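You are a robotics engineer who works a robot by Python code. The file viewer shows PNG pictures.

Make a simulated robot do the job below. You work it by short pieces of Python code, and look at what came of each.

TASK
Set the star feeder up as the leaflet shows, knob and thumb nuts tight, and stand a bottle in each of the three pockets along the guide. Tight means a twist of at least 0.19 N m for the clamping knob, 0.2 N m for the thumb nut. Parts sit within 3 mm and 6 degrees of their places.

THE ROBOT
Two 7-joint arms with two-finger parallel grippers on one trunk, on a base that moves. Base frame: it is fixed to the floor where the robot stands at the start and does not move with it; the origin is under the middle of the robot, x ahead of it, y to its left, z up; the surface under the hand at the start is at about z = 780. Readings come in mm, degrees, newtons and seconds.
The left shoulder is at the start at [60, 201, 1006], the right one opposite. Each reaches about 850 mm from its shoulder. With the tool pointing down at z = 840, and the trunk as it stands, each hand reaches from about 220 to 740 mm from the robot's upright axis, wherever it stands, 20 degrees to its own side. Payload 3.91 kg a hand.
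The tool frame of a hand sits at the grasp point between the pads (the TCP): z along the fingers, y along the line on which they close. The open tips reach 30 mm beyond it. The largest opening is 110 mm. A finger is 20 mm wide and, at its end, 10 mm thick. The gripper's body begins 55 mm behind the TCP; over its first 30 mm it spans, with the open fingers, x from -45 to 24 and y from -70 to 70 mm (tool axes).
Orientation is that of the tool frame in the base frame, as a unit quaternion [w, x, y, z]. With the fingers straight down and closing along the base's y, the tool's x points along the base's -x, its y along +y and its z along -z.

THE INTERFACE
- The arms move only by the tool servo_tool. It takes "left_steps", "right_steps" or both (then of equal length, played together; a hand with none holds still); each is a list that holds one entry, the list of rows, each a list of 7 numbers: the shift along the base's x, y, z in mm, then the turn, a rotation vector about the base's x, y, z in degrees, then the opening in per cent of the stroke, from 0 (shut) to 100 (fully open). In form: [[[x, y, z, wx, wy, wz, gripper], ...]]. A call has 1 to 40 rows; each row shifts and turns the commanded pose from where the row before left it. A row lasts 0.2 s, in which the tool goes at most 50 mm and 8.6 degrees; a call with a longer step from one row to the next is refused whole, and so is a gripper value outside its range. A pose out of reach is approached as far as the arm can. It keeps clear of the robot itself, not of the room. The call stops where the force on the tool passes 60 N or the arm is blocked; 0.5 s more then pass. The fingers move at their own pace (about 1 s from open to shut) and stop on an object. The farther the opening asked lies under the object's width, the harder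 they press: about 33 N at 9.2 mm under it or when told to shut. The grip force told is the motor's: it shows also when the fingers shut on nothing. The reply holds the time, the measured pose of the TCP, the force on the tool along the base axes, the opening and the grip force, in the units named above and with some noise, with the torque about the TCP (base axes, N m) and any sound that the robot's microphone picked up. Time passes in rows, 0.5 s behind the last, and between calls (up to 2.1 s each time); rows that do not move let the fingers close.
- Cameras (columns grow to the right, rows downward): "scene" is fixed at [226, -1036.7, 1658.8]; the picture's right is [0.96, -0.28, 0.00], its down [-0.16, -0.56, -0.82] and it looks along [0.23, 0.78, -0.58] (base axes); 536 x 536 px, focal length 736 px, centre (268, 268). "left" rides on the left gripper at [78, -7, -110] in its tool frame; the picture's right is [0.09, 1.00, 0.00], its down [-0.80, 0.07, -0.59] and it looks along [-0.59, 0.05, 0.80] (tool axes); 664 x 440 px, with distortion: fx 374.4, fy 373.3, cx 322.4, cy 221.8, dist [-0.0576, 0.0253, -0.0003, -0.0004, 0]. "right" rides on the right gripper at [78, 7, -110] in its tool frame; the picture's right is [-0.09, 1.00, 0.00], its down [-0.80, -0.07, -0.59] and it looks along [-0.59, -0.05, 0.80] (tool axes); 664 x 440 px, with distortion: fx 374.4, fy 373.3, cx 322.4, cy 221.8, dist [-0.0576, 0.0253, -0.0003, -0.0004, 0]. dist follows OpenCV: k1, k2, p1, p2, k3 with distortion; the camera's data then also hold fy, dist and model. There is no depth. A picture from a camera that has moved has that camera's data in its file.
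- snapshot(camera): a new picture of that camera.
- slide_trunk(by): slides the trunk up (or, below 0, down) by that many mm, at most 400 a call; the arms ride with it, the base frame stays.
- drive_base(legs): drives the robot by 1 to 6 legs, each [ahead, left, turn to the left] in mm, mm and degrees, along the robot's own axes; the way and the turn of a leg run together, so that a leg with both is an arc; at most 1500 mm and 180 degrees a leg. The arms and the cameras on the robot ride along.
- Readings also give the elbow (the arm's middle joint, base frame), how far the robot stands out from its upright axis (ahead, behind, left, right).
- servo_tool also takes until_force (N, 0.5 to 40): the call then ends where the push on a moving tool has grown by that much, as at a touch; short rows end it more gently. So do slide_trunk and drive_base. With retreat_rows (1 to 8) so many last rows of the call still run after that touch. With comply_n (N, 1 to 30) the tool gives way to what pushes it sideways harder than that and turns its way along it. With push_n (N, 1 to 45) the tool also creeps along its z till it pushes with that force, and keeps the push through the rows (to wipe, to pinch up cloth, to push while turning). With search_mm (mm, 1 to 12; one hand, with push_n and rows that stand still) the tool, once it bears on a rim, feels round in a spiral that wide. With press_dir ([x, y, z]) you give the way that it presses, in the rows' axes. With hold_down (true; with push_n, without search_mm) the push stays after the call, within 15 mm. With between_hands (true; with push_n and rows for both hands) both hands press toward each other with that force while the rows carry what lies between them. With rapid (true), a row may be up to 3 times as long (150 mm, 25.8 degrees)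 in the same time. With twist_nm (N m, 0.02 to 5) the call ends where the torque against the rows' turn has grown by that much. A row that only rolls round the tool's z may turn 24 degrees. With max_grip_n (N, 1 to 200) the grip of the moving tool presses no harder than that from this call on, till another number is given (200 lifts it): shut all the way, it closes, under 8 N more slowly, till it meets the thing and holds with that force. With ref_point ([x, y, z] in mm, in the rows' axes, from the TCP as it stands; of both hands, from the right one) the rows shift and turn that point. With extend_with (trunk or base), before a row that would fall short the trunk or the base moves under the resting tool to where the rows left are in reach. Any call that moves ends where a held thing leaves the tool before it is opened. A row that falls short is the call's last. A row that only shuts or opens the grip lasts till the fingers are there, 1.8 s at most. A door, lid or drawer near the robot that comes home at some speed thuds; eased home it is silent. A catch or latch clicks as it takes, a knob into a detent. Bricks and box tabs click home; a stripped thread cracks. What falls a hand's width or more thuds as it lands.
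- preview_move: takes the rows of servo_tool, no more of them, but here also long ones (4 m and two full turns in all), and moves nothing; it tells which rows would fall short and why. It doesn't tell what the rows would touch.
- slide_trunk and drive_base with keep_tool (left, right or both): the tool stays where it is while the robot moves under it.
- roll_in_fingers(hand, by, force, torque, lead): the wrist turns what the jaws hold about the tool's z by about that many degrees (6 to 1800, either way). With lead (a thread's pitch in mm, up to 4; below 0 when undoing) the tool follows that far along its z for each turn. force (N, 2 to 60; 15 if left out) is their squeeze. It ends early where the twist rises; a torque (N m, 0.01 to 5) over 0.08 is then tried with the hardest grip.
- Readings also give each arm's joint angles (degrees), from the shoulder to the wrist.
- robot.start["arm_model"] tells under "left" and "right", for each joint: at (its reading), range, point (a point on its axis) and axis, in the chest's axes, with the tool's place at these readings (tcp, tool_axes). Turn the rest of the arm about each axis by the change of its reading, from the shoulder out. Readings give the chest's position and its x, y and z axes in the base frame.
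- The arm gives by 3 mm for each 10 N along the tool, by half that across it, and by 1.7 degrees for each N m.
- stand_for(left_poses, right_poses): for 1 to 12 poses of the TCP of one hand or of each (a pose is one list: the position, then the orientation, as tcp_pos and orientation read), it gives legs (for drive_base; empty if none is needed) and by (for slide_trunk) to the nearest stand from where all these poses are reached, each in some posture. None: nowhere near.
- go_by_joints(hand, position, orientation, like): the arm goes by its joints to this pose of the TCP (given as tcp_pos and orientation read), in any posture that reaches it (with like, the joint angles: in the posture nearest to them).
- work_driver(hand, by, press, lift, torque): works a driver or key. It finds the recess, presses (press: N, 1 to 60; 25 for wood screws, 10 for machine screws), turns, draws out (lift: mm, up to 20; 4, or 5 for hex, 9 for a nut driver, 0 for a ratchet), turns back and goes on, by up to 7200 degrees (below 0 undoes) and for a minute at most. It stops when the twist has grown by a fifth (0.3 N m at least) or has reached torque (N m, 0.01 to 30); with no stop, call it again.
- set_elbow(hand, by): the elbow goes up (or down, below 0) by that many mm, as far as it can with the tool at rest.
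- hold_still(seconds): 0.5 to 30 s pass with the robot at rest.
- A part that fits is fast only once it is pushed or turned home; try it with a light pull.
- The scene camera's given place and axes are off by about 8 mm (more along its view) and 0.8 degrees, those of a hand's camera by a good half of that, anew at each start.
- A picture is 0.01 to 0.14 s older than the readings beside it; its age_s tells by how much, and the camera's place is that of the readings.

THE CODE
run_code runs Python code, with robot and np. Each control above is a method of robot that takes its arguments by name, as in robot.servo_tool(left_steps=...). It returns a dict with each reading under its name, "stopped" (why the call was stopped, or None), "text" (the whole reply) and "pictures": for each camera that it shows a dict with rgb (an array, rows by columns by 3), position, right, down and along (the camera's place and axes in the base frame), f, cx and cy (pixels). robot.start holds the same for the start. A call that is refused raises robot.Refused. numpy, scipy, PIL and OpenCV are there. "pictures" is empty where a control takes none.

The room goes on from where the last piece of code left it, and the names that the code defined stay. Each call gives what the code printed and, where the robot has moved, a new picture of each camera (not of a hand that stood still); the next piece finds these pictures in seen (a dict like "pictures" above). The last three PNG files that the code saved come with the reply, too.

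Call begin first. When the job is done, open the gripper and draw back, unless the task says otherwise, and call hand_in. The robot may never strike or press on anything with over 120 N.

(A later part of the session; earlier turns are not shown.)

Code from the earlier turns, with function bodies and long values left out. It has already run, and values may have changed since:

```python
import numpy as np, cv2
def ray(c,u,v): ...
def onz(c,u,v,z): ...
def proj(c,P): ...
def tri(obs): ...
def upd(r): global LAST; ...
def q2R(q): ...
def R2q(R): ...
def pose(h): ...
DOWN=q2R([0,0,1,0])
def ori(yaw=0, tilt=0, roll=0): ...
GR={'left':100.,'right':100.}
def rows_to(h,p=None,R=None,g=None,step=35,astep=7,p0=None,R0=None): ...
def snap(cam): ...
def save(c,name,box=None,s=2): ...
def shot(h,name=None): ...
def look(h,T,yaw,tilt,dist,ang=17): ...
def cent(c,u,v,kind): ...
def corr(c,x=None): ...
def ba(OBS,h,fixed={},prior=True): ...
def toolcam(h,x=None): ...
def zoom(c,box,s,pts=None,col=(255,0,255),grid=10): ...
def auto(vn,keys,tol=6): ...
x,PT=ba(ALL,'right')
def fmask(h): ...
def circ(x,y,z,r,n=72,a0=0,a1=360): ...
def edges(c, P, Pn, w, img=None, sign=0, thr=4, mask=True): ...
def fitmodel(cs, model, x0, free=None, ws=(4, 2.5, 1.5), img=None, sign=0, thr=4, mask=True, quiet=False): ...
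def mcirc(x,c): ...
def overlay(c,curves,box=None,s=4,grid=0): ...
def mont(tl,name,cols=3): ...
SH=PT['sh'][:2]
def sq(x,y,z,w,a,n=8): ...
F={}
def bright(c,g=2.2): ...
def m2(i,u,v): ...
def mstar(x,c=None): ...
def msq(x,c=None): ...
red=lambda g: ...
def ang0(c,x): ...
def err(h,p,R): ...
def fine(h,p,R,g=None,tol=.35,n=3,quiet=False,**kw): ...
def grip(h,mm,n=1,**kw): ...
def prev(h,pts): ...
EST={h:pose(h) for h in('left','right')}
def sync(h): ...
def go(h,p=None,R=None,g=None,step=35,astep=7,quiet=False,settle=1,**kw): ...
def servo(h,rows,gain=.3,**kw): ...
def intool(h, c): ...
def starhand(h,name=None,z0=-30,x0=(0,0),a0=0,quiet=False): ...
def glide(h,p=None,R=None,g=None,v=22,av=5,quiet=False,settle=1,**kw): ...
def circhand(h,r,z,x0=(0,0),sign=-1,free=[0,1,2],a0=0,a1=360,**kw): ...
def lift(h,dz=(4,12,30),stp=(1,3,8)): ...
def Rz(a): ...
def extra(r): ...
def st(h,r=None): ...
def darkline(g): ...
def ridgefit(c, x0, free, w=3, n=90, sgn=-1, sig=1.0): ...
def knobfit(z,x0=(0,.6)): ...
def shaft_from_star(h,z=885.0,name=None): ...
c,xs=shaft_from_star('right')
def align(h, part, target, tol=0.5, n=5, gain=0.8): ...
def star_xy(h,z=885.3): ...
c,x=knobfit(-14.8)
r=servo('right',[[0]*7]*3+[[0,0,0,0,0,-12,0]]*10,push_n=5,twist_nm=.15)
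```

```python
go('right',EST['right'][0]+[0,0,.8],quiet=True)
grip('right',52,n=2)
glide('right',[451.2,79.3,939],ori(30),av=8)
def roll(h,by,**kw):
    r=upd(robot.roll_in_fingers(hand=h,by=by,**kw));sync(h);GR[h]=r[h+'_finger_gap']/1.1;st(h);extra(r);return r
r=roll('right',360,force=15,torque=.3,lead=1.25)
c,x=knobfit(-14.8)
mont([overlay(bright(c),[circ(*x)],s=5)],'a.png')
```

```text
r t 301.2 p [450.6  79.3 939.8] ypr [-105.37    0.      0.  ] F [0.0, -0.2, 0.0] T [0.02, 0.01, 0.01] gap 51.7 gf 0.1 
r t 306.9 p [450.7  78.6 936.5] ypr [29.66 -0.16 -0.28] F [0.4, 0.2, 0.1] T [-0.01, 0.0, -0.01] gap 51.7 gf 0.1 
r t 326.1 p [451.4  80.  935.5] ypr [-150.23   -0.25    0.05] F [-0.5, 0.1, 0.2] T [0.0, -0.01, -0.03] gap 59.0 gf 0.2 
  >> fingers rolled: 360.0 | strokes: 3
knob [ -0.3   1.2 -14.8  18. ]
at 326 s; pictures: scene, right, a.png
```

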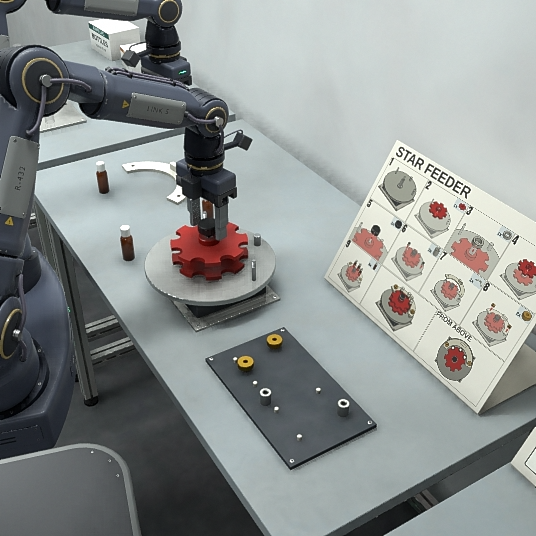

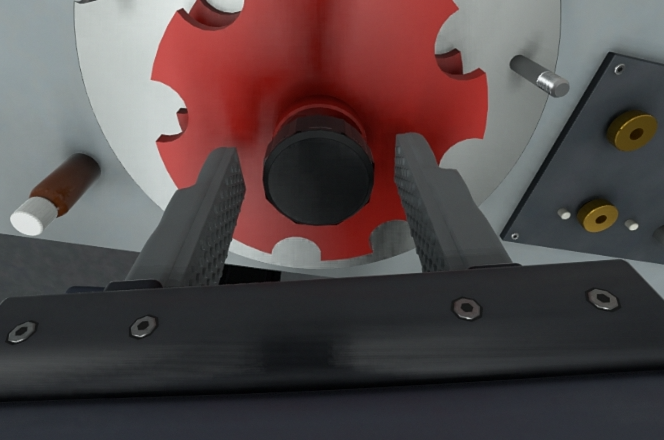

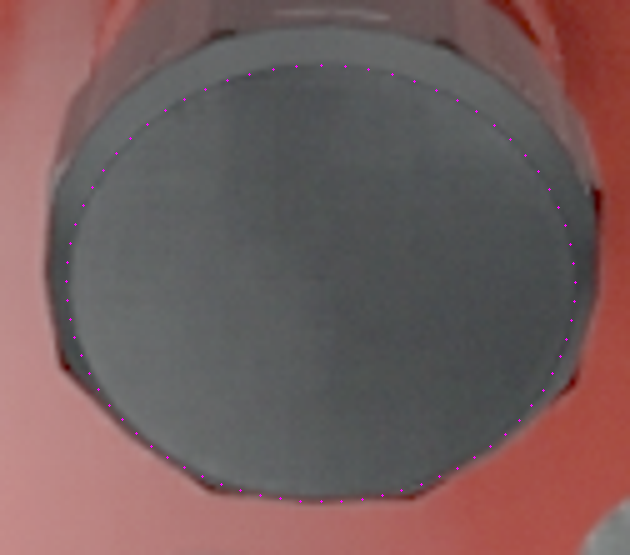

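```python
r=roll('right',1080,force=15,torque=.35,lead=1.25)
print(r['text'])
```

```text
r t 388.2 p [451.9  81.9 933.3] ypr [-150.45   -0.36   -0.45] F [-0.6, -0.2, -0.7] T [0.01, 0.01, -0.01] gap 60.2 gf 0.0 
  >> fingers rolled: 900.0 | strokes: 6
time: 388.2
left_tcp_pos: [446.0, 400.8, 1020.5]
left_orientation: [0.002, -0.234, 0.972, -0.001]
left_contact_force: [0.2, -0.4, -0.6]
left_mean force: [0.15, -0.1, -0.01]
left_ft_torque: [0.0, 0.0, 0.02]
left_finger_gap: 56.1
left_grip_force: 0.0
left_joint angles: [2.5, 15.8, -18.2, 84.0, -14.4, 74.1, 10.7]
left_elbow: [156.2, 315.4, 1308.5]
right_tcp_pos: [451.9, 81.9, 933.3]
right_orientation: [-0.003, 0.967, 0.255, -0.004]
right_contact_force: [-0.6, -0.2, -0.7]
right_mean force: [-0.73, -0.15, -0.4]
right_ft_torque: [0.01, 0.01, -0.01]
right_finger_gap: 60.2
right_grip_force: 0.0
right_joint angles: [-62.7, 56.5, -42.3, 79.2, 19.5, 66.4, 172.6]
right_elbow: [189.1, -32.5, 1270.4]
trunk travel left (down, up): [-450.0, 140.0]
robot x, y, heading: [-1.5, 0.4, -0.4]
stands out: [550.0, 287.0, 465.0, 295.0]
chest position: [1.8, 2.5, 1005.7]
chest axes: [[1.0, -0.0057, -0.0018], [0.0057, 1.0, -0.0013], [0.0018, 0.0013, 1.0]]
stops so far: 1
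fingers rolled: 900.0
strokes: 6
at 388 s; pictures: scene
```

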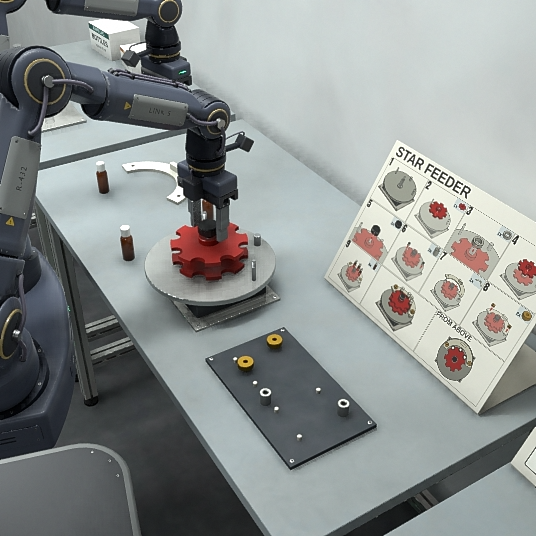

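```python
sync('left')
p,R=look('left',[452,80,905],-75,55,260,22);print(p)
glide('left',[430,330,1000],ori(-75,30),g=100,av=8)
glide('left',p,R,av=8)
c=corr(shot('left','side1'))
u,v=proj(c,[*SH,905])[0].astype(int)
mont([overlay(bright(c,1.5),[circ(*SH,z,20,36) for z in(899,)]+[circ(*SH,924,17.7,36)],box=(u-70,v-60,u+70,v+60),s=7)],'a.png')
```

```text
[428.09 196.26 964.29]
l t 392.8 p [430.  330.8 998.5] ypr [-74.77 -30.14  -0.32] F [-0.4, -0.2, 0.1] T [-0.01, 0.01, -0.01] gap 110.2 gf 0.1 
l t 395.3 p [429.3 196.8 964.2] ypr [-75.12 -55.08   0.13] F [0.5, 0.8, -0.3] T [0.01, 0.02, -0.06] gap 110.2 gf 0.1
at 395 s; pictures: scene, left, a.png
```

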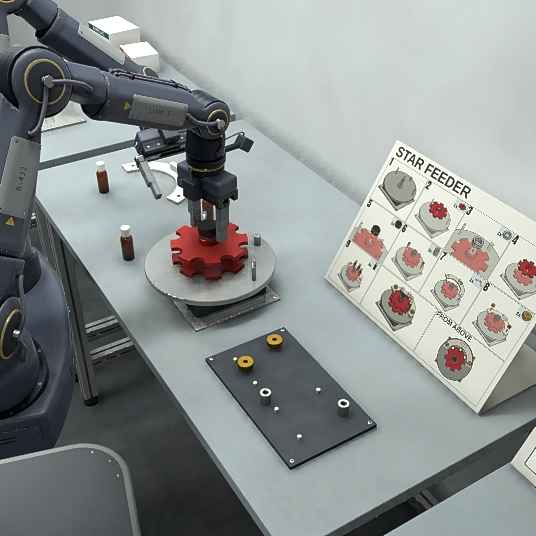

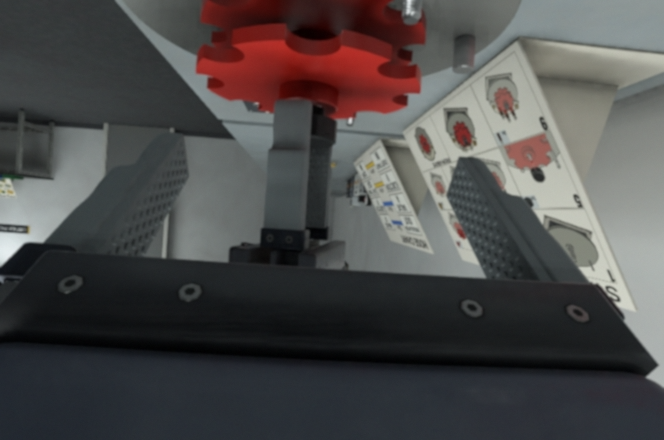

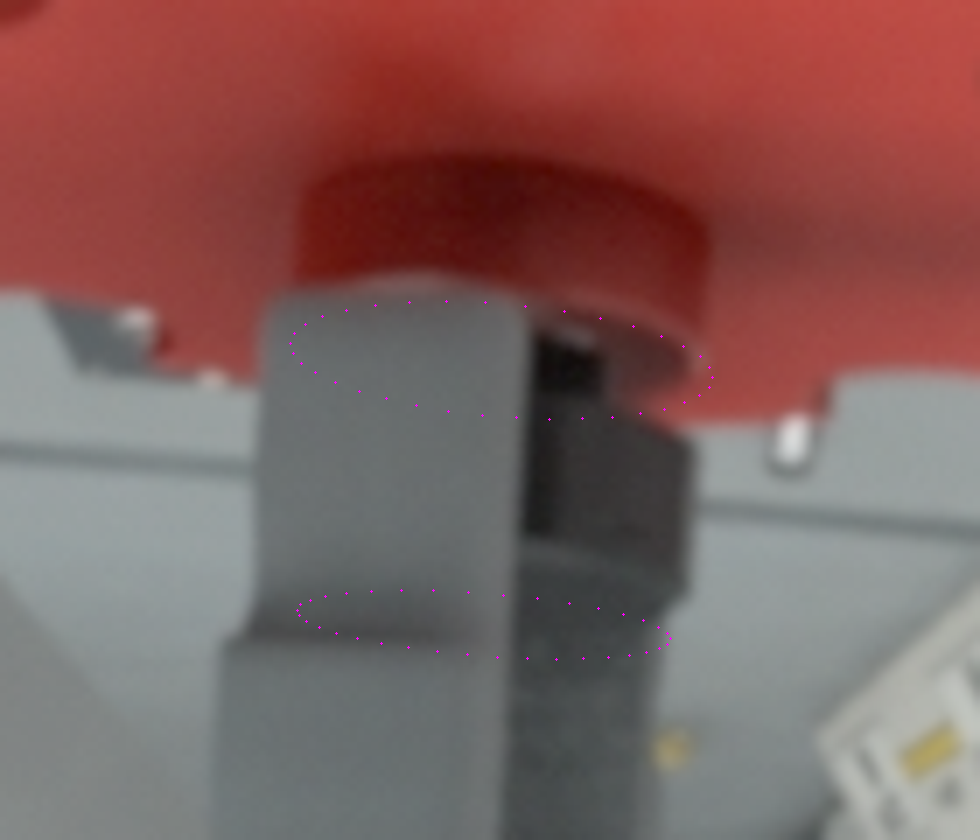

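```python
glide('left',[415,250,962],ori(-75,60),av=8)
glide('right',[451.5,80,945],ori(-60),av=8)
glide('right',[451.5,80,945],ori(80),av=8)
p,R=look('left',[452,80,900],-75,66,230,22);print(p)
glide('left',[425,190,930],ori(-75,66),av=8)
c=corr(shot('left','side2'));print(c['position'])
u,v=proj(c,[*SH,905])[0].astype(int)
mont([overlay(bright(c,1.5),[circ(*SH,z,20,36) for z in(899,)]+[circ(*SH,924,17.7,36)],box=(u-70,v-60,u+70,v+60),s=7)],'a.png')
```

```text
l t 397.0 p [413.7 249.5 961. ] ypr [-75.2  -60.08   0.55] F [0.2, 0.5, 0.2] T [-0.03, 0.01, 0.0] gap 110.2 gf 0.1 
r t 400.9 p [452.1  78.6 944.9] ypr [-59.49   0.2   -0.11] F [0.0, 0.2, -0.3] T [-0.04, 0.0, 0.01] gap 60.2 gf 0.0 
r t 407.0 p [451.9  76.7 945.7] ypr [79.86  0.48 -0.04] F [-0.4, 0.1, 1.0] T [0.0, -0.02, -0.01] gap 60.2 gf 0.1 
[433.49 176.13 934.54]
l t 408.6 p [424.9 188.8 930.6] ypr [-74.95 -65.89  -0.36] F [0.5, 0.9, -0.2] T [0.02, 0.0, -0.04] gap 110.2 gf 0.0 
[386.09 312.57 907.9 ]
at 409 s; pictures: scene, right, left, a.png
```

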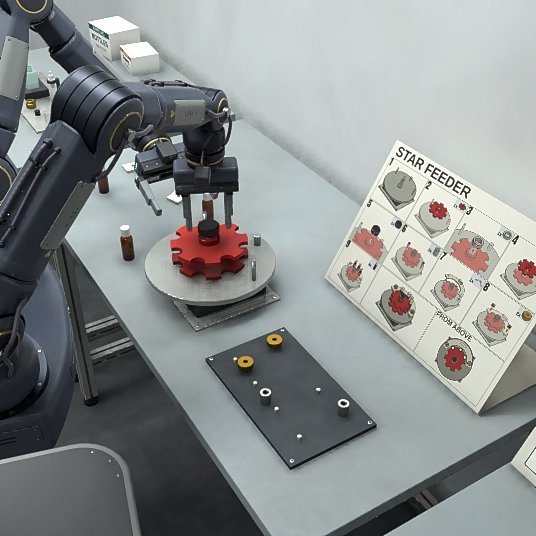

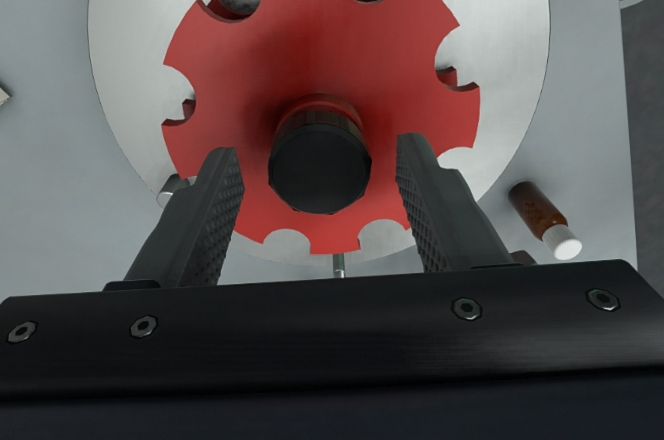

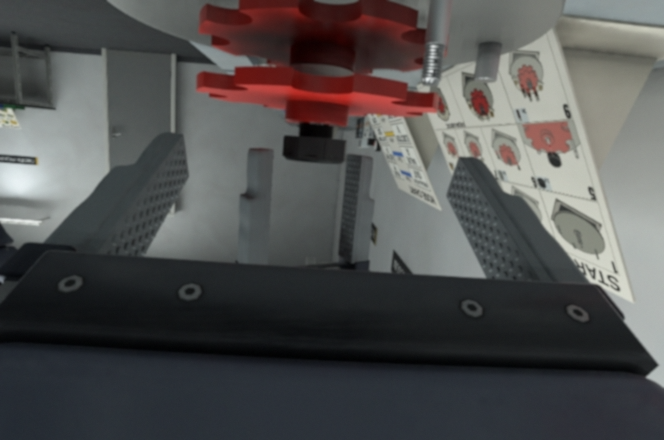

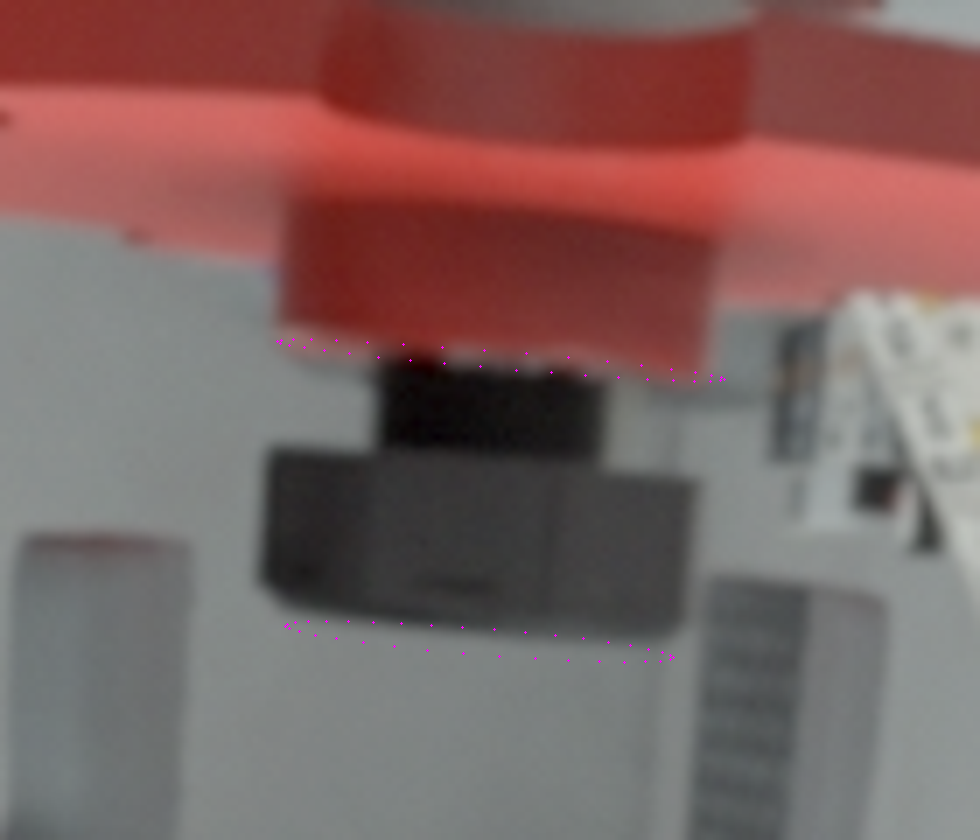

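```python
glide('left',[410,250,950],ori(-75,66),av=8)
c=corr(shot('right'));print(ridgefit(bright(c),[*SH,922,17.7],None))
glide('right',[451.7,79.3,935],ori(75),av=8)
e=align('right',[0,.75,-20],lambda:star_xy('right'),n=3)
r=grip('right',0,n=4);extra(r)
r=servo('right',[[0,0,.5,0,0,0,0]]*8,until_force=6);st('right');extra(r)
```

```text
l t 410.4 p [409.4 250.5 950.9] ypr [-74.74 -65.87  -0.69] F [0.7, -0.4, 0.4] T [0.0, -0.02, -0.01] gap 110.2 gf 0.1 
[450.78  79.68 922.    17.7 ]
r t 411.5 p [452.4  78.5 935.7] ypr [74.89  0.32 -0.04] F [0.3, 0.3, -0.7] T [0.03, 0.0, -0.03] gap 60.2 gf 0.0 
  err [0.83 1.01]
  err [-0.39  1.27]
  err [-0.02  0.75]
r t 414.6 p [451.5  78.2 934.8] ypr [75.05  0.18  0.14] F [-3.3, -0.1, 3.5] T [-0.04, -0.05, -0.02] gap 39.1 gf 33.2 
r t 416.4 p [451.5  78.2 934.8] ypr [75.05  0.18  0.14] F [-3.2, 0.0, -0.5] T [0.0, -0.02, 0.03] gap 39.1 gf 32.6 | stopped in row 7 (right hand): the force on the tool changed by as much as was asked
at 416 s; pictures: scene, right, left
```

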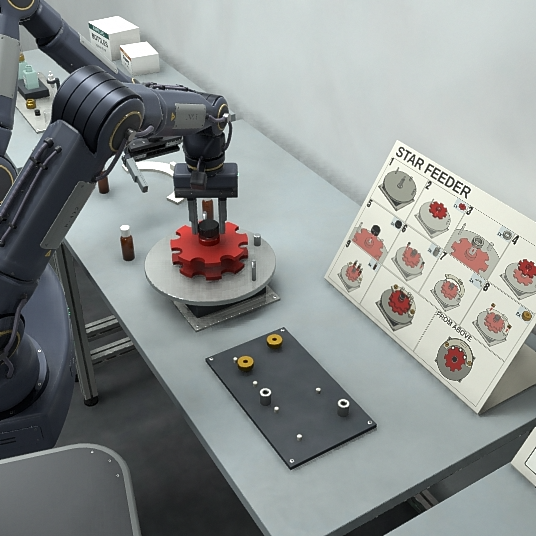

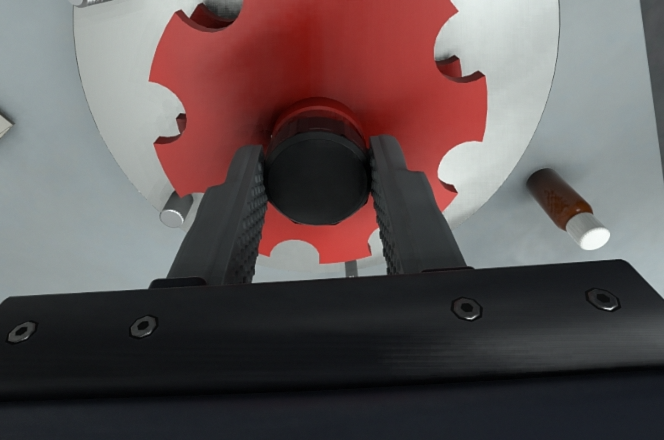

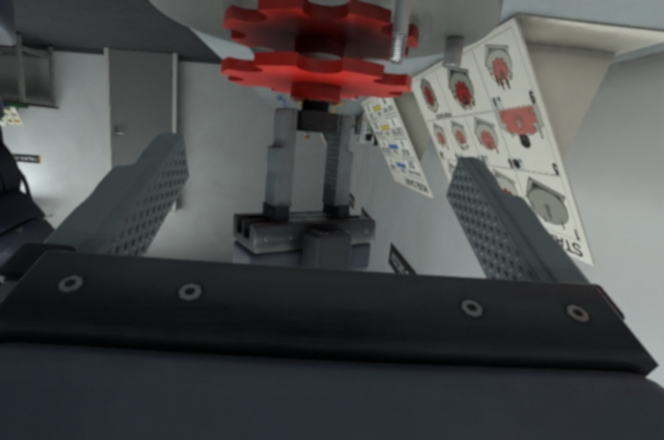

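```python
r=servo('right',[[0,0,.5,0,0,0,0]]*10,until_force=7);st('right');extra(r)
if r['stopped']:
    for i in range(4):
        r=servo('right',[[0,0,0,0,0,-4,0]]*12,twist_nm=.25,push_n=2);st('right');extra(r)
        if r['stopped']:break
```

```text
r t 418.7 p [451.5  78.3 934.8] ypr [75.05  0.34  0.12] F [-3.9, 0.7, 0.0] T [-0.12, -0.17, 0.01] gap 39.1 gf 33.1 | stopped in row 9 (right hand): the force on the tool changed by as much as was asked
r t 421.8 p [451.3  78.7 934.6] ypr [27.91  0.47 -0.  ] F [-5.8, -3.5, 2.1] T [0.12, 0.13, 0.26] gap 39.1 gf 33.1 
r t 424.9 p [452.6  79.6 934.5] ypr [-4.24  0.23  0.11] F [-0.1, -0.5, 0.8] T [0.04, -0.02, -0.18] gap 38.5 gf 32.1 | stopped in row 9 (right hand): the torque grew by the amount asked
at 425 s; pictures: scene, right
```

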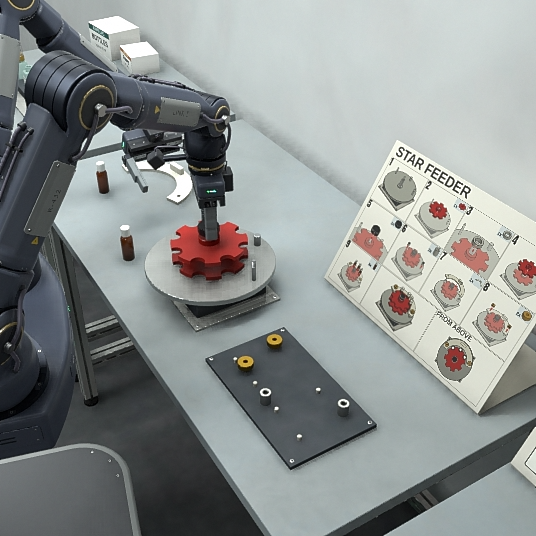

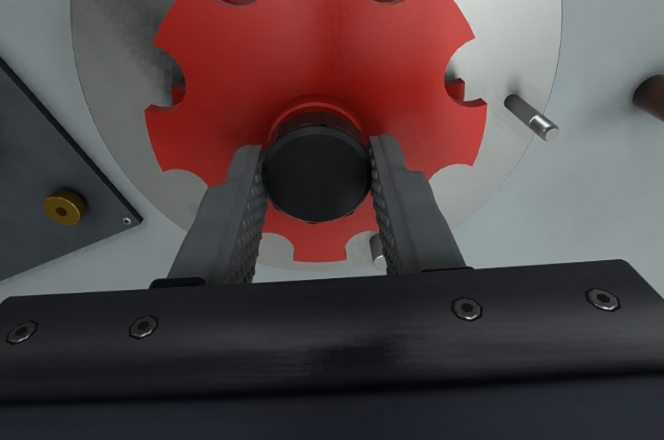

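```python
grip('right',50,n=2)
c,xs=shaft_from_star('right')
c,x=knobfit(-13.5);t1=overlay(bright(c),[circ(*x)],s=5);print(pose('right')[1].as_euler('ZYX',degrees=True))
grip('right',0,n=4)
for i in range(6):
    r=servo('right',[[0,0,0,0,0,-.7,0],[0]*7,[0]*7],gain=0);st('right')
    if r['right_ft_torque'][2]>.26:break
c,x=knobfit(-13.5)
mont([t1,overlay(bright(c),[circ(*x)],s=5)],'a.png')
```

```text
r t 425.6 p [452.3  80.  934.8] ypr [-3.78  0.11 -0.  ] F [0.3, -0.6, 0.1] T [-0.02, 0.01, -0.03] gap 49.5 gf 0.0 
fit [450.83  79.73 884.8   72.21  69.54  13.05  14.7 ] n 61 med 0.4
knob [ -2.55   0.6  -13.5   17.4 ]
[ 176.22   -0.11 -180.  ]
r t 426.8 p [452.5  79.6 934.7] ypr [-3.67  0.34 -0.01] F [-2.9, 0.9, -0.2] T [-0.01, -0.02, 0.0] gap 38.4 gf 32.6 
r t 427.5 p [452.5  79.6 934.7] ypr [-3.67  0.34 -0.01] F [-2.6, -1.0, 1.8] T [0.04, 0.01, 0.2] gap 38.4 gf 32.6 
r t 428.2 p [452.5  79.6 934.6] ypr [-4.24  0.23 -0.01] F [0.5, -1.7, 2.5] T [0.03, 0.01, 0.42] gap 38.4 gf 33.0 
knob [ -2.55   0.9  -13.5   17.4 ]
at 428 s; pictures: scene, a.png
```

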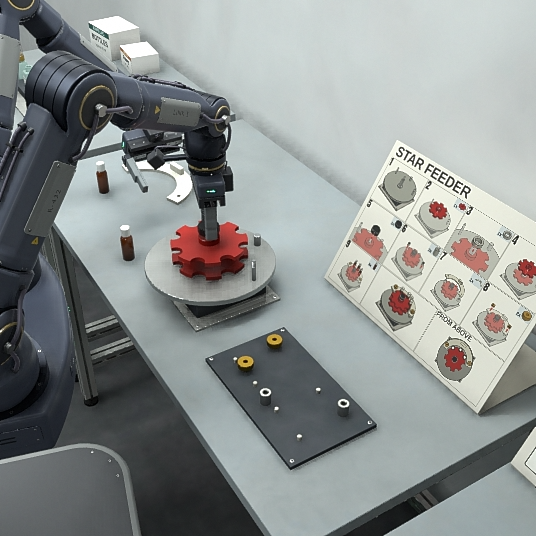

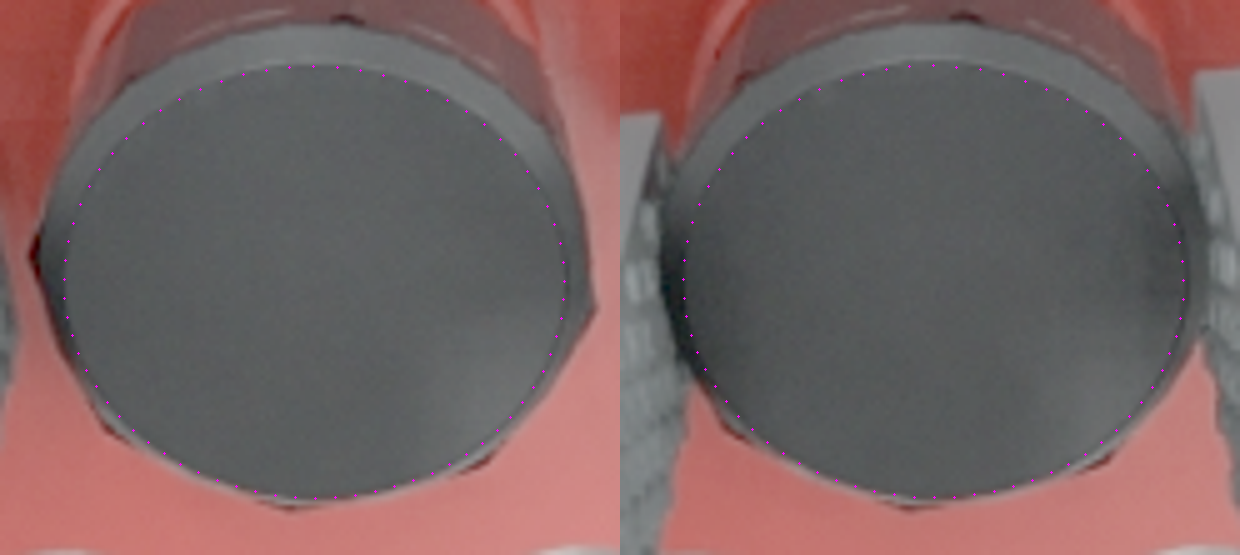

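```python
servo('right',[[0,0,0,0,0,.9,0],[0]*7]);st('right')
grip('right',60,n=2)
glide('right',[452,79,985],ori(-4),v=15)
glide('left',[420,400,1020],ori(0,0),av=8,v=30)
glide('right',[470,-230,960],ori(-30),g=32,v=30)
glide('right',[462.3,-252.9,862],ori(-30))
def seexy(h,P,r,sign=-1,ws=(6,4,2),**kw):
    c=corr(shot(h));x=fitmodel([c],mcirc,[*P[:3],r],free=[0,1,3],sign=sign,ws=ws,**kw);return c,x
c,x=seexy('right',F['s1'],8.7)
mont([overlay(c,[circ(*x),circ(*x[:2],787.7,9)],s=8)],'a.png')
```

```text
r t 428.7 p [452.5  79.6 934.6] ypr [-4.13  0.46  0.1 ] F [0.0, -1.3, -0.8] T [0.03, -0.06, 0.09] gap 38.4 gf 32.2 
r t 429.7 p [452.6  80.1 934.2] ypr [-4.13  0.45 -0.13] F [0.6, -0.1, -0.2] T [-0.01, 0.0, 0.0] gap 59.9 gf 0.0 
r t 431.2 p [452.7  79.5 983.8] ypr [-4.01 -0.22  0.24] F [0.1, -0.7, 0.6] T [0.03, -0.01, 0.01] gap 59.9 gf 0.1 
l t 436.0 p [ 420.3  399.5 1020. ] ypr [-0.23 -0.   -0.46] F [-0.5, -0.4, -0.8] T [-0.02, 0.0, -0.01] gap 110.2 gf 0.1 
r t 440.3 p [ 470.2 -229.2  961.8] ypr [-29.8   0.    0. ] F [-0.2, 0.7, 0.0] T [0.01, 0.03, -0.02] gap 34.6 gf 0.1 
r t 442.2 p [ 461.4 -252.3  862.1] ypr [-29.8    0.11  -0.03] F [0.1, -0.3, -0.9] T [-0.02, 0.02, 0.0] gap 34.6 gf 0.1 
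fit [ 461.86 -250.8   809.36    8.91] n 72 med 0.12
at 442 s; pictures: scene, right, left, a.png
```

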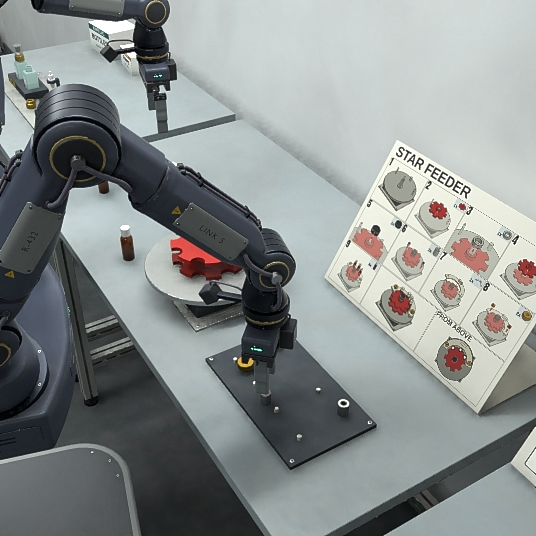

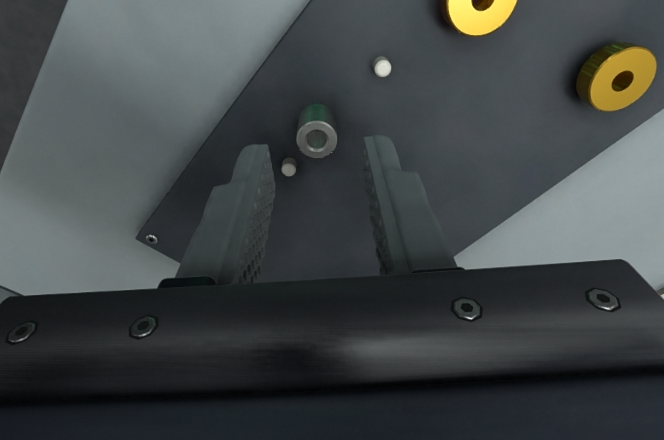

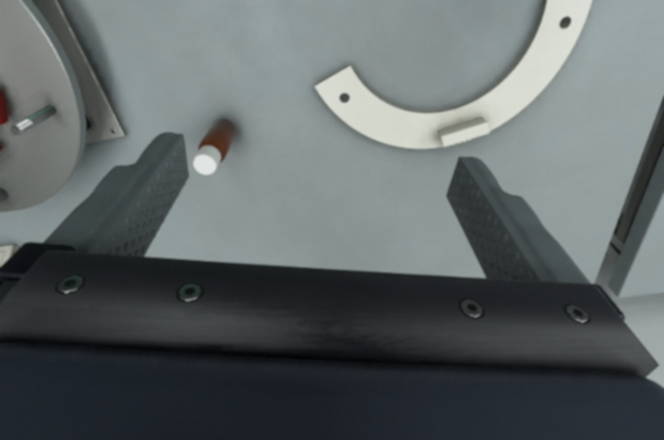

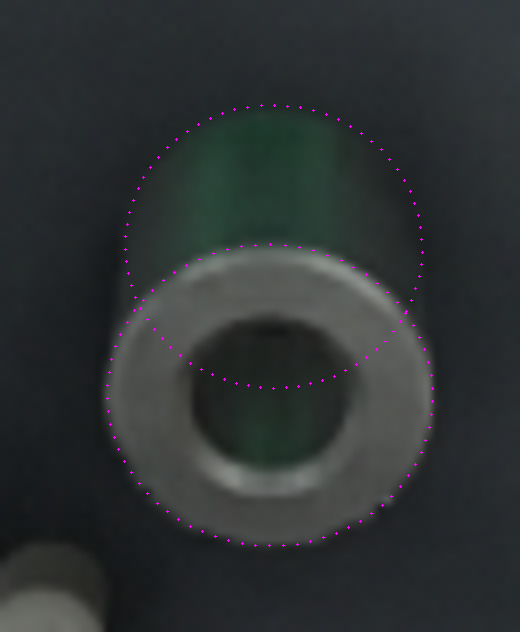

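```python
def pickround(h,P,r,yaw,tcpz,yoff=.8,stp=2.5):
    c,x=seexy(h,P,r)
    T=x[:2]-Rz(yaw).apply([0,yoff,0])[:2]
    glide(h,[*T,P[2]+36],ori(yaw),quiet=True)
    rr=go(h,[*T,tcpz],step=stp,until_force=4);extra(rr)
    P2=np.array([*x[:2],P[2]])
    align(h,[0,yoff,P[2]-tcpz],lambda:seexy(h,P2,r,quiet=True)[1][:2],n=3,tol=.7)
    c,x=seexy(h,P2,r);t1=overlay(c,[circ(*x)],s=7)
    zt=P[2]-pose(h)[0][2]
    rr=grip(h,0,n=4);extra(rr)
    lift(h)
    c,x=circhand(h,r,zt,x0=(0,yoff),free=[0,1,3])
    mont([t1,overlay(c,[circ(*x)],s=7)],'a.png')
    return x
SL=pickround('right',F['s1'],8.9,-30,824)
```

```text
fit [ 461.86 -250.8   809.36    8.91] n 72 med 0.13
r t 445.3 p [ 461.7 -252.5  824. ] ypr [-30.27  -0.33   0.09] F [-0.1, -0.5, 0.5] T [-0.01, -0.02, 0.02] gap 34.6 gf 0.0 
  err [-0.53 -0.81]
  err [ 1.02 -0.68]
  err [-1.01 -0.39]
fit [ 462.07 -252.22  809.36    8.89] n 71 med 0.13
r t 448.3 p [ 462.6 -252.   824.7] ypr [-30.27  -0.25  -0.05] F [0.4, -0.1, 0.7] T [0.0, -0.05, 0.01] gap 16.6 gf 32.4 
r t 449.6 p [ 463.  -251.9  826.6] ypr [-30.27  -0.25  -0.05] F [0.8, 1.1, -0.5] T [0.0, -0.03, 0.0] gap 16.6 gf 32.7 
r t 450.9 p [ 461.9 -254.5  839.5] ypr [-30.27  -0.25  -0.05] F [0.1, 0.3, -0.1] T [-0.01, 0.05, 0.02] gap 16.6 gf 33.0 
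r t 452.4 p [ 461.1 -253.4  868.6] ypr [-30.27  -0.25  -0.05] F [-0.9, 0.3, 0.4] T [-0.01, -0.04, 0.0] gap 16.6 gf 33.8 
fit [ -1.86   1.23 -14.84   8.73] n 48 med 0.3
at 452 s; pictures: scene, right, a.png
```

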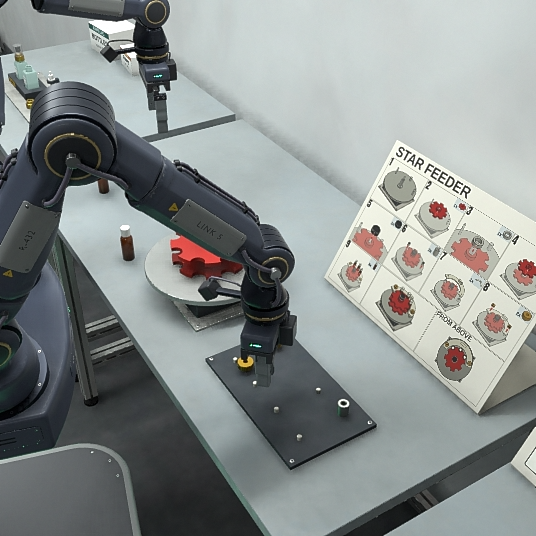

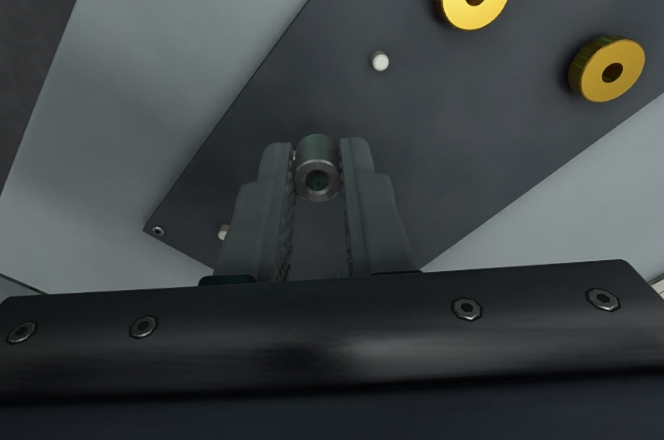

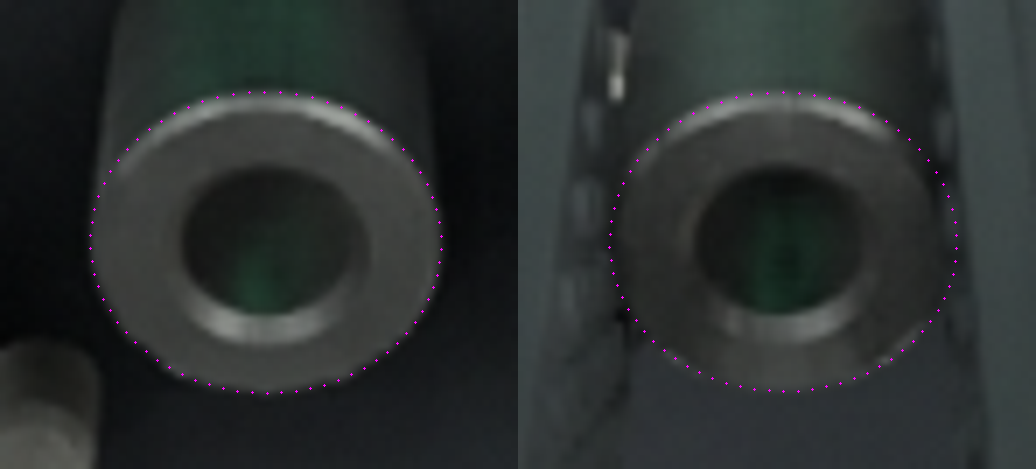

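```python
part=np.array([-1.7,.8,-37])
def over(h,P,part,yaw,dz): return np.array([P[0],P[1],P[2]+dz])-Rz(yaw).apply(part)
glide('right',[480,-220,960],ori(-30))
glide('right',over('right',PT['stR'],part,-30,35),ori(-30),v=28)
glide('right',over('right',PT['stR'],part,-30,18),ori(-30),settle=2)
def studview(h,k,name=None,s=8):
    c=corr(shot(h,name))
    xs=fitmodel([c],mstar,[*SH,885.0,*F['starA'][3:6],14.7],free=[0,1,2,6],img=red,sign=-1,ws=(5,3,2))
    P=PT[k];u,v=proj(c,P)[0].astype(int)
    return c,xs,overlay(c,[circ(*P,3.3,24),circ(*P[:2],P[2]-1,4,24),circ(*P[:2],840,4,24)],box=(u-35,v-50,u+35,v+50),s=s,grid=10)
c,xs,t=studview('right','stR','sR1');mont([t],'a.png')
```

```text
r t 454.5 p [ 480.4 -218.9  959.6] ypr [-29.66   0.27  -0.31] F [0.5, 0.8, 0.0] T [0.0, 0.0, 0.0] gap 16.6 gf 32.9 
r t 457.8 p [516.5  -1.7 955.7] ypr [-29.66  -0.05   0.25] F [-0.9, -0.2, -0.5] T [-0.01, -0.04, 0.03] gap 16.6 gf 32.7 
r t 458.8 p [515.1  -3.1 938.4] ypr [-29.66  -0.05   0.25] F [-0.6, 0.2, -0.9] T [0.0, 0.0, -0.01] gap 16.6 gf 32.8 
fit [451.69  80.2  884.45  72.21  69.54  13.05  14.54] n 24 med 0.41
at 459 s; pictures: scene, right, a.png
```

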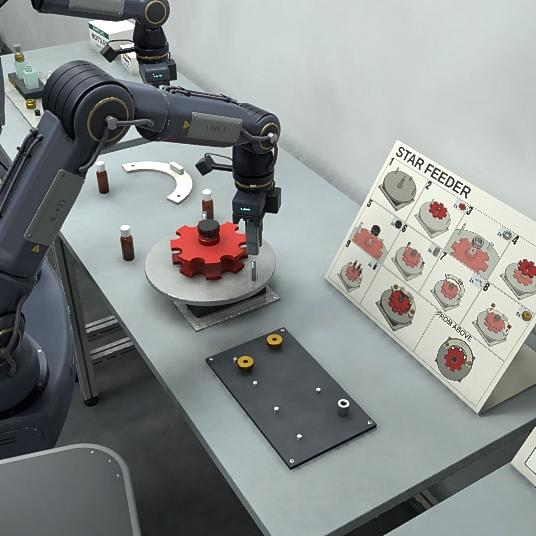

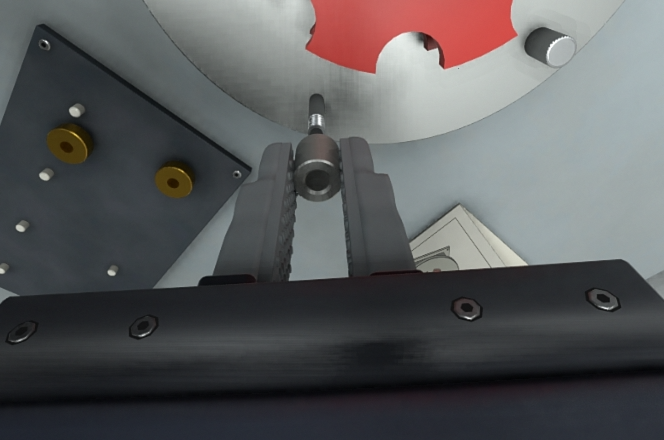

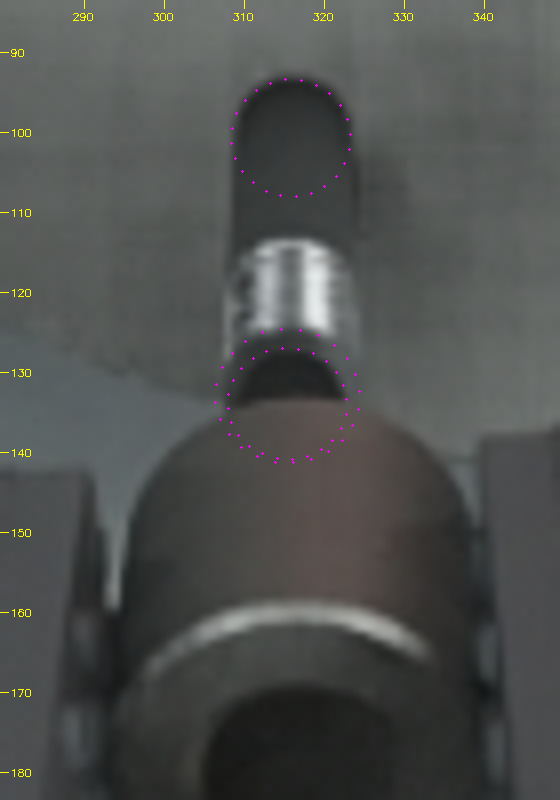

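```python
def stud_xy(h,k,z=840.,r=4.,quiet=True,sign=1):
    c=corr(shot(h));P=PT[k]
    a=np.degrees(np.arctan2(*(c['position'][:2]-P[:2])[::-1]))
    m=lambda x,c:(circ(*x,40,a-95,a+95),circ(x[0],x[1],x[2],x[3]+.2,40,a-95,a+95))
    x=fitmodel([c],m,[*P[:2],z,r],free=[0,1],sign=sign,ws=(6,3,2),thr=3,quiet=quiet)
    global DBG;DBG=(c,x)
    return x[:2]
glide('right',over('right',PT['stR'],part,-30,4),ori(-30),settle=2)
align('right',part,lambda:stud_xy('right','stR',quiet=False),tol=.6)
r=go('right',EST['right'][0]+[0,0,-14],step=1,until_force=4);extra(r)
align('right',part,lambda:stud_xy('right','stR'),n=1)
mont([overlay(DBG[0],[circ(*DBG[1],24)],box=(280,90,350,210),s=6)],'a.png')
```

```text
r t 459.9 p [515.1  -3.5 924.5] ypr [-30.27  -0.08   0.14] F [0.2, 0.4, -0.1] T [-0.01, 0.0, -0.01] gap 16.6 gf 33.4 
fit [515.12  -3.14 840.     4.  ] n 40 med 0.06
  err [ 0.99 -1.24]
fit [514.6   -2.09 840.     4.  ] n 40 med 0.05
  err [-1.43  1.11]
fit [515.01  -2.83 840.     4.  ] n 40 med 0.08
  err [ 0.39 -0.03]
r t 463.4 p [514.8  -4.4 919.2] ypr [-30.27  -0.08   0.14] F [-0.9, 0.5, -0.2] T [0.01, -0.02, 0.0] gap 16.6 gf 33.2 | stopped in row 8 (right hand): the force on the tool changed by as much as was asked
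  err [-0.21  0.16]
at 463 s; pictures: scene, right, a.png
```

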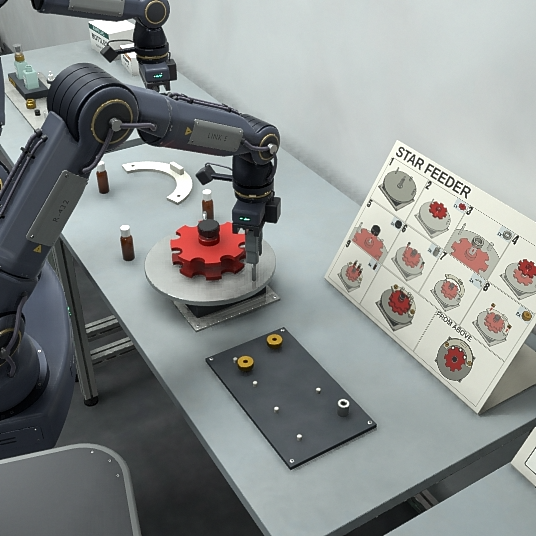

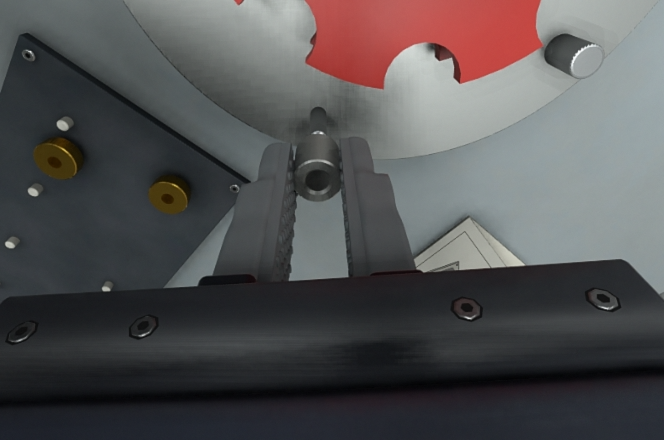

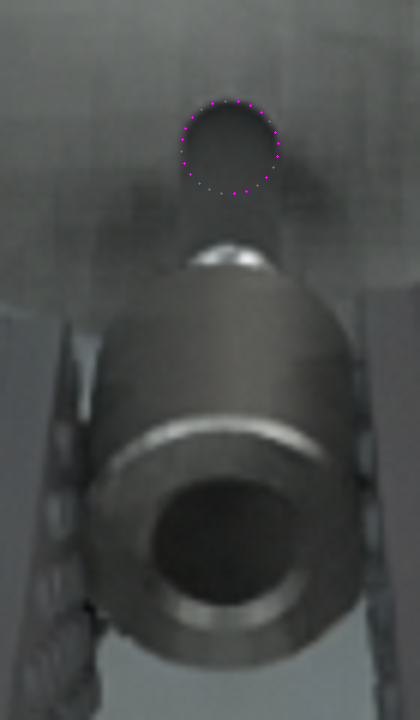

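```python
r=servo('right',[[0]*7]*5,push_n=6,search_mm=2.5);st('right');extra(r)
c,x=circhand('right',8.8,-15,x0=(-1.7,.8),free=[0,1])
```

```text
r t 469.0 p [514.6  -3.2 878.1] ypr [-30.02   0.53   0.21] F [-2.1, -0.3, -0.6] T [-0.02, 0.05, 0.01] gap 16.6 gf 33.1 | stopped in row 5 (right hand): it sank and bears again, or is held from two sides
  >> the right tool went since the first touch: [0.1, 0.6, -42.0]
fit [ -1.71   1.06 -15.     8.8 ] n 40 med 0.18
at 469 s; pictures: scene, right
```

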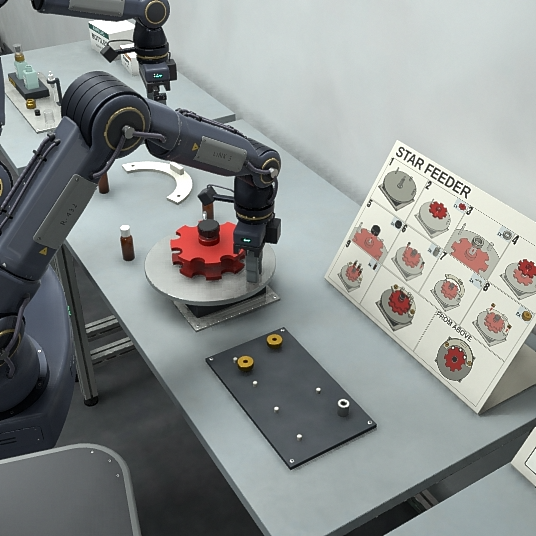

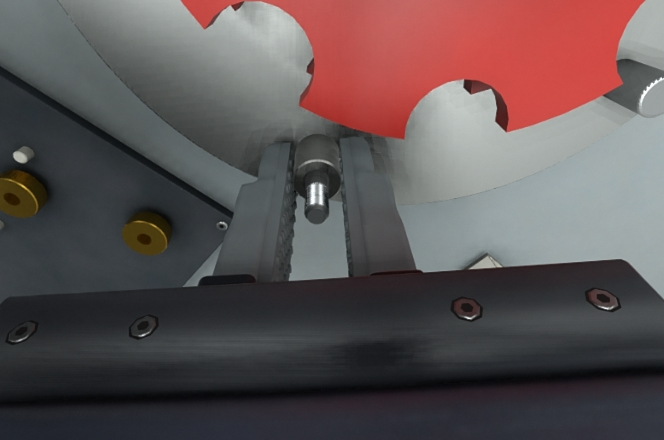

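```python
grip('right',27,n=2)
glide('right',EST['right'][0]+[0,0,75],v=15)
glide('right',[560,-280,940],ori(75),g=32,v=30,av=8)
glide('right',[572.2,-310.4,862],ori(75))
SL=pickround('right',F['s2'],8.9,75,824)
```

```text
r t 469.9 p [514.5  -2.4 875.5] ypr [-30.13   0.28   0.16] F [1.0, -0.1, 0.3] T [0.0, -0.03, 0.01] gap 27.0 gf 0.1 
r t 471.9 p [515.6  -2.2 952.1] ypr [-30.13   0.31   0.27] F [-0.1, -0.2, 0.2] T [0.01, -0.01, 0.02] gap 27.0 gf 0.1 
r t 476.5 p [ 558.8 -281.5  940. ] ypr [74.73  0.04  0.32] F [-0.2, -0.5, -0.3] T [0.01, 0.02, -0.01] gap 34.7 gf 0.1 
r t 478.2 p [ 573.1 -312.1  860.6] ypr [74.89  0.09  0.07] F [-0.1, -0.5, 0.2] T [0.03, 0.01, 0.03] gap 34.7 gf 0.1 
fit [ 570.82 -309.87  808.91    8.64] n 72 med 0.31
r t 481.5 p [ 570.4 -310.6  824.8] ypr [74.89  0.09  0.07] F [0.1, 0.2, 0.9] T [0.0, 0.01, 0.01] gap 34.7 gf 0.2 
  err [ 1.77 -0.73]
  err [-0.29  0.03]
fit [ 571.83 -310.66  808.91    8.88] n 69 med 0.26
r t 483.8 p [ 572.8 -310.5  824.4] ypr [74.88 -0.46  0.22] F [-0.3, -0.3, 0.2] T [-0.02, 0.01, 0.02] gap 16.9 gf 32.9 
r t 485.1 p [ 573.1 -312.4  827.1] ypr [74.88 -0.46  0.22] F [0.4, 0.2, 0.7] T [-0.05, 0.0, -0.02] gap 16.9 gf 32.5 
r t 486.4 p [ 572.1 -310.6  839.5] ypr [74.88 -0.46  0.22] F [-0.3, -0.1, 0.1] T [0.01, 0.0, 0.01] gap 16.9 gf 33.2 
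r t 487.8 p [ 573.1 -311.5  870.3] ypr [74.88 -0.46  0.22] F [-1.4, -0.4, -0.3] T [0.0, -0.01, -0.02] gap 16.9 gf 33.3 
fit [ -0.91   0.98 -15.19   8.33] n 43 med 0.16
at 488 s; pictures: scene, right, a.png
```

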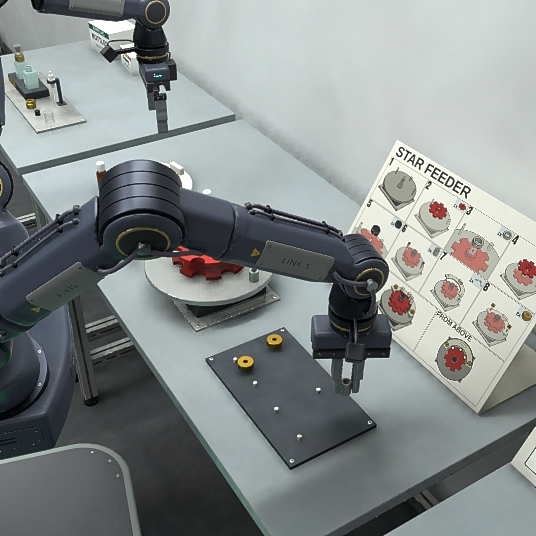

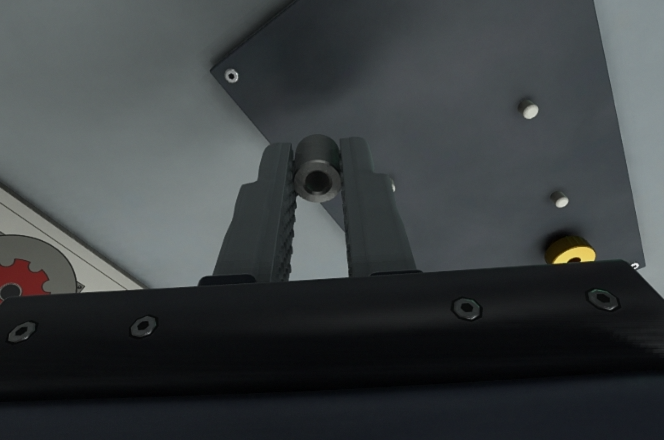

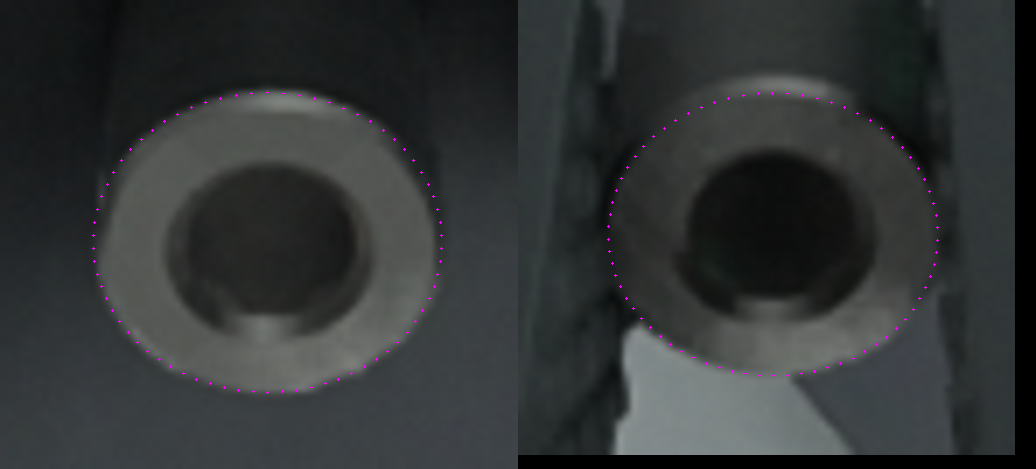

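```python
part=np.array([-1.3,.9,-37]);yw=78
glide('right',[555,-250,975],ori(yw))
glide('right',[500,175,975],ori(yw),v=30)
glide('right',over('right',PT['stL'],part,yw,20),ori(yw),settle=2)
c,xs,t=studview('right','stL','sL1')
glide('right',over('right',PT['stL'],part,yw,5),ori(yw),settle=2)
e=align('right',part,lambda:stud_xy('right','stL',quiet=False),tol=.6)
t2=overlay(DBG[0],[circ(*DBG[1],24)],box=(280,90,350,210),s=6)
mont([t,t2],'a.png')
```

```text
r t 489.9 p [ 554.9 -249.6  974.4] ypr [77.98  0.02  0.16] F [0.1, -0.3, -0.4] T [0.04, -0.02, -0.01] gap 16.9 gf 32.9 
r t 495.5 p [501.9 174.6 974.5] ypr [77.98  0.18  0.14] F [0.5, 0.8, -0.5] T [0.03, 0.05, 0.04] gap 16.9 gf 33.2 
r t 497.0 p [465.8 183.1 940.7] ypr [77.98  0.18  0.14] F [-0.7, 0.3, 0.1] T [0.02, 0.02, -0.01] gap 16.9 gf 32.8 
fit [450.85  79.41 885.66  72.21  69.54  13.05  14.62] n 22 med 0.34
r t 498.1 p [466.1 182.7 924.6] ypr [77.98  0.18  0.14] F [0.6, -0.4, 0.1] T [-0.02, 0.01, 0.03] gap 16.9 gf 33.2 
fit [466.96 183.77 840.     4.  ] n 40 med 0.08
  err [2.13 2.25]
fit [465.68 183.47 840.     4.  ] n 40 med 0.11
  err [-1.86  0.15]
fit [465.75 183.39 840.     4.  ] n 40 med 0.13
  err [-1.28 -1.93]
fit [466.26 182.63 840.     4.  ] n 40 med 0.09
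  err [ 0.73 -0.49]
fit [466.18 182.65 840.     4.  ] n 40 med 0.05
  err [ 0.74 -0.57]
at 501 s; pictures: scene, right, a.png
```

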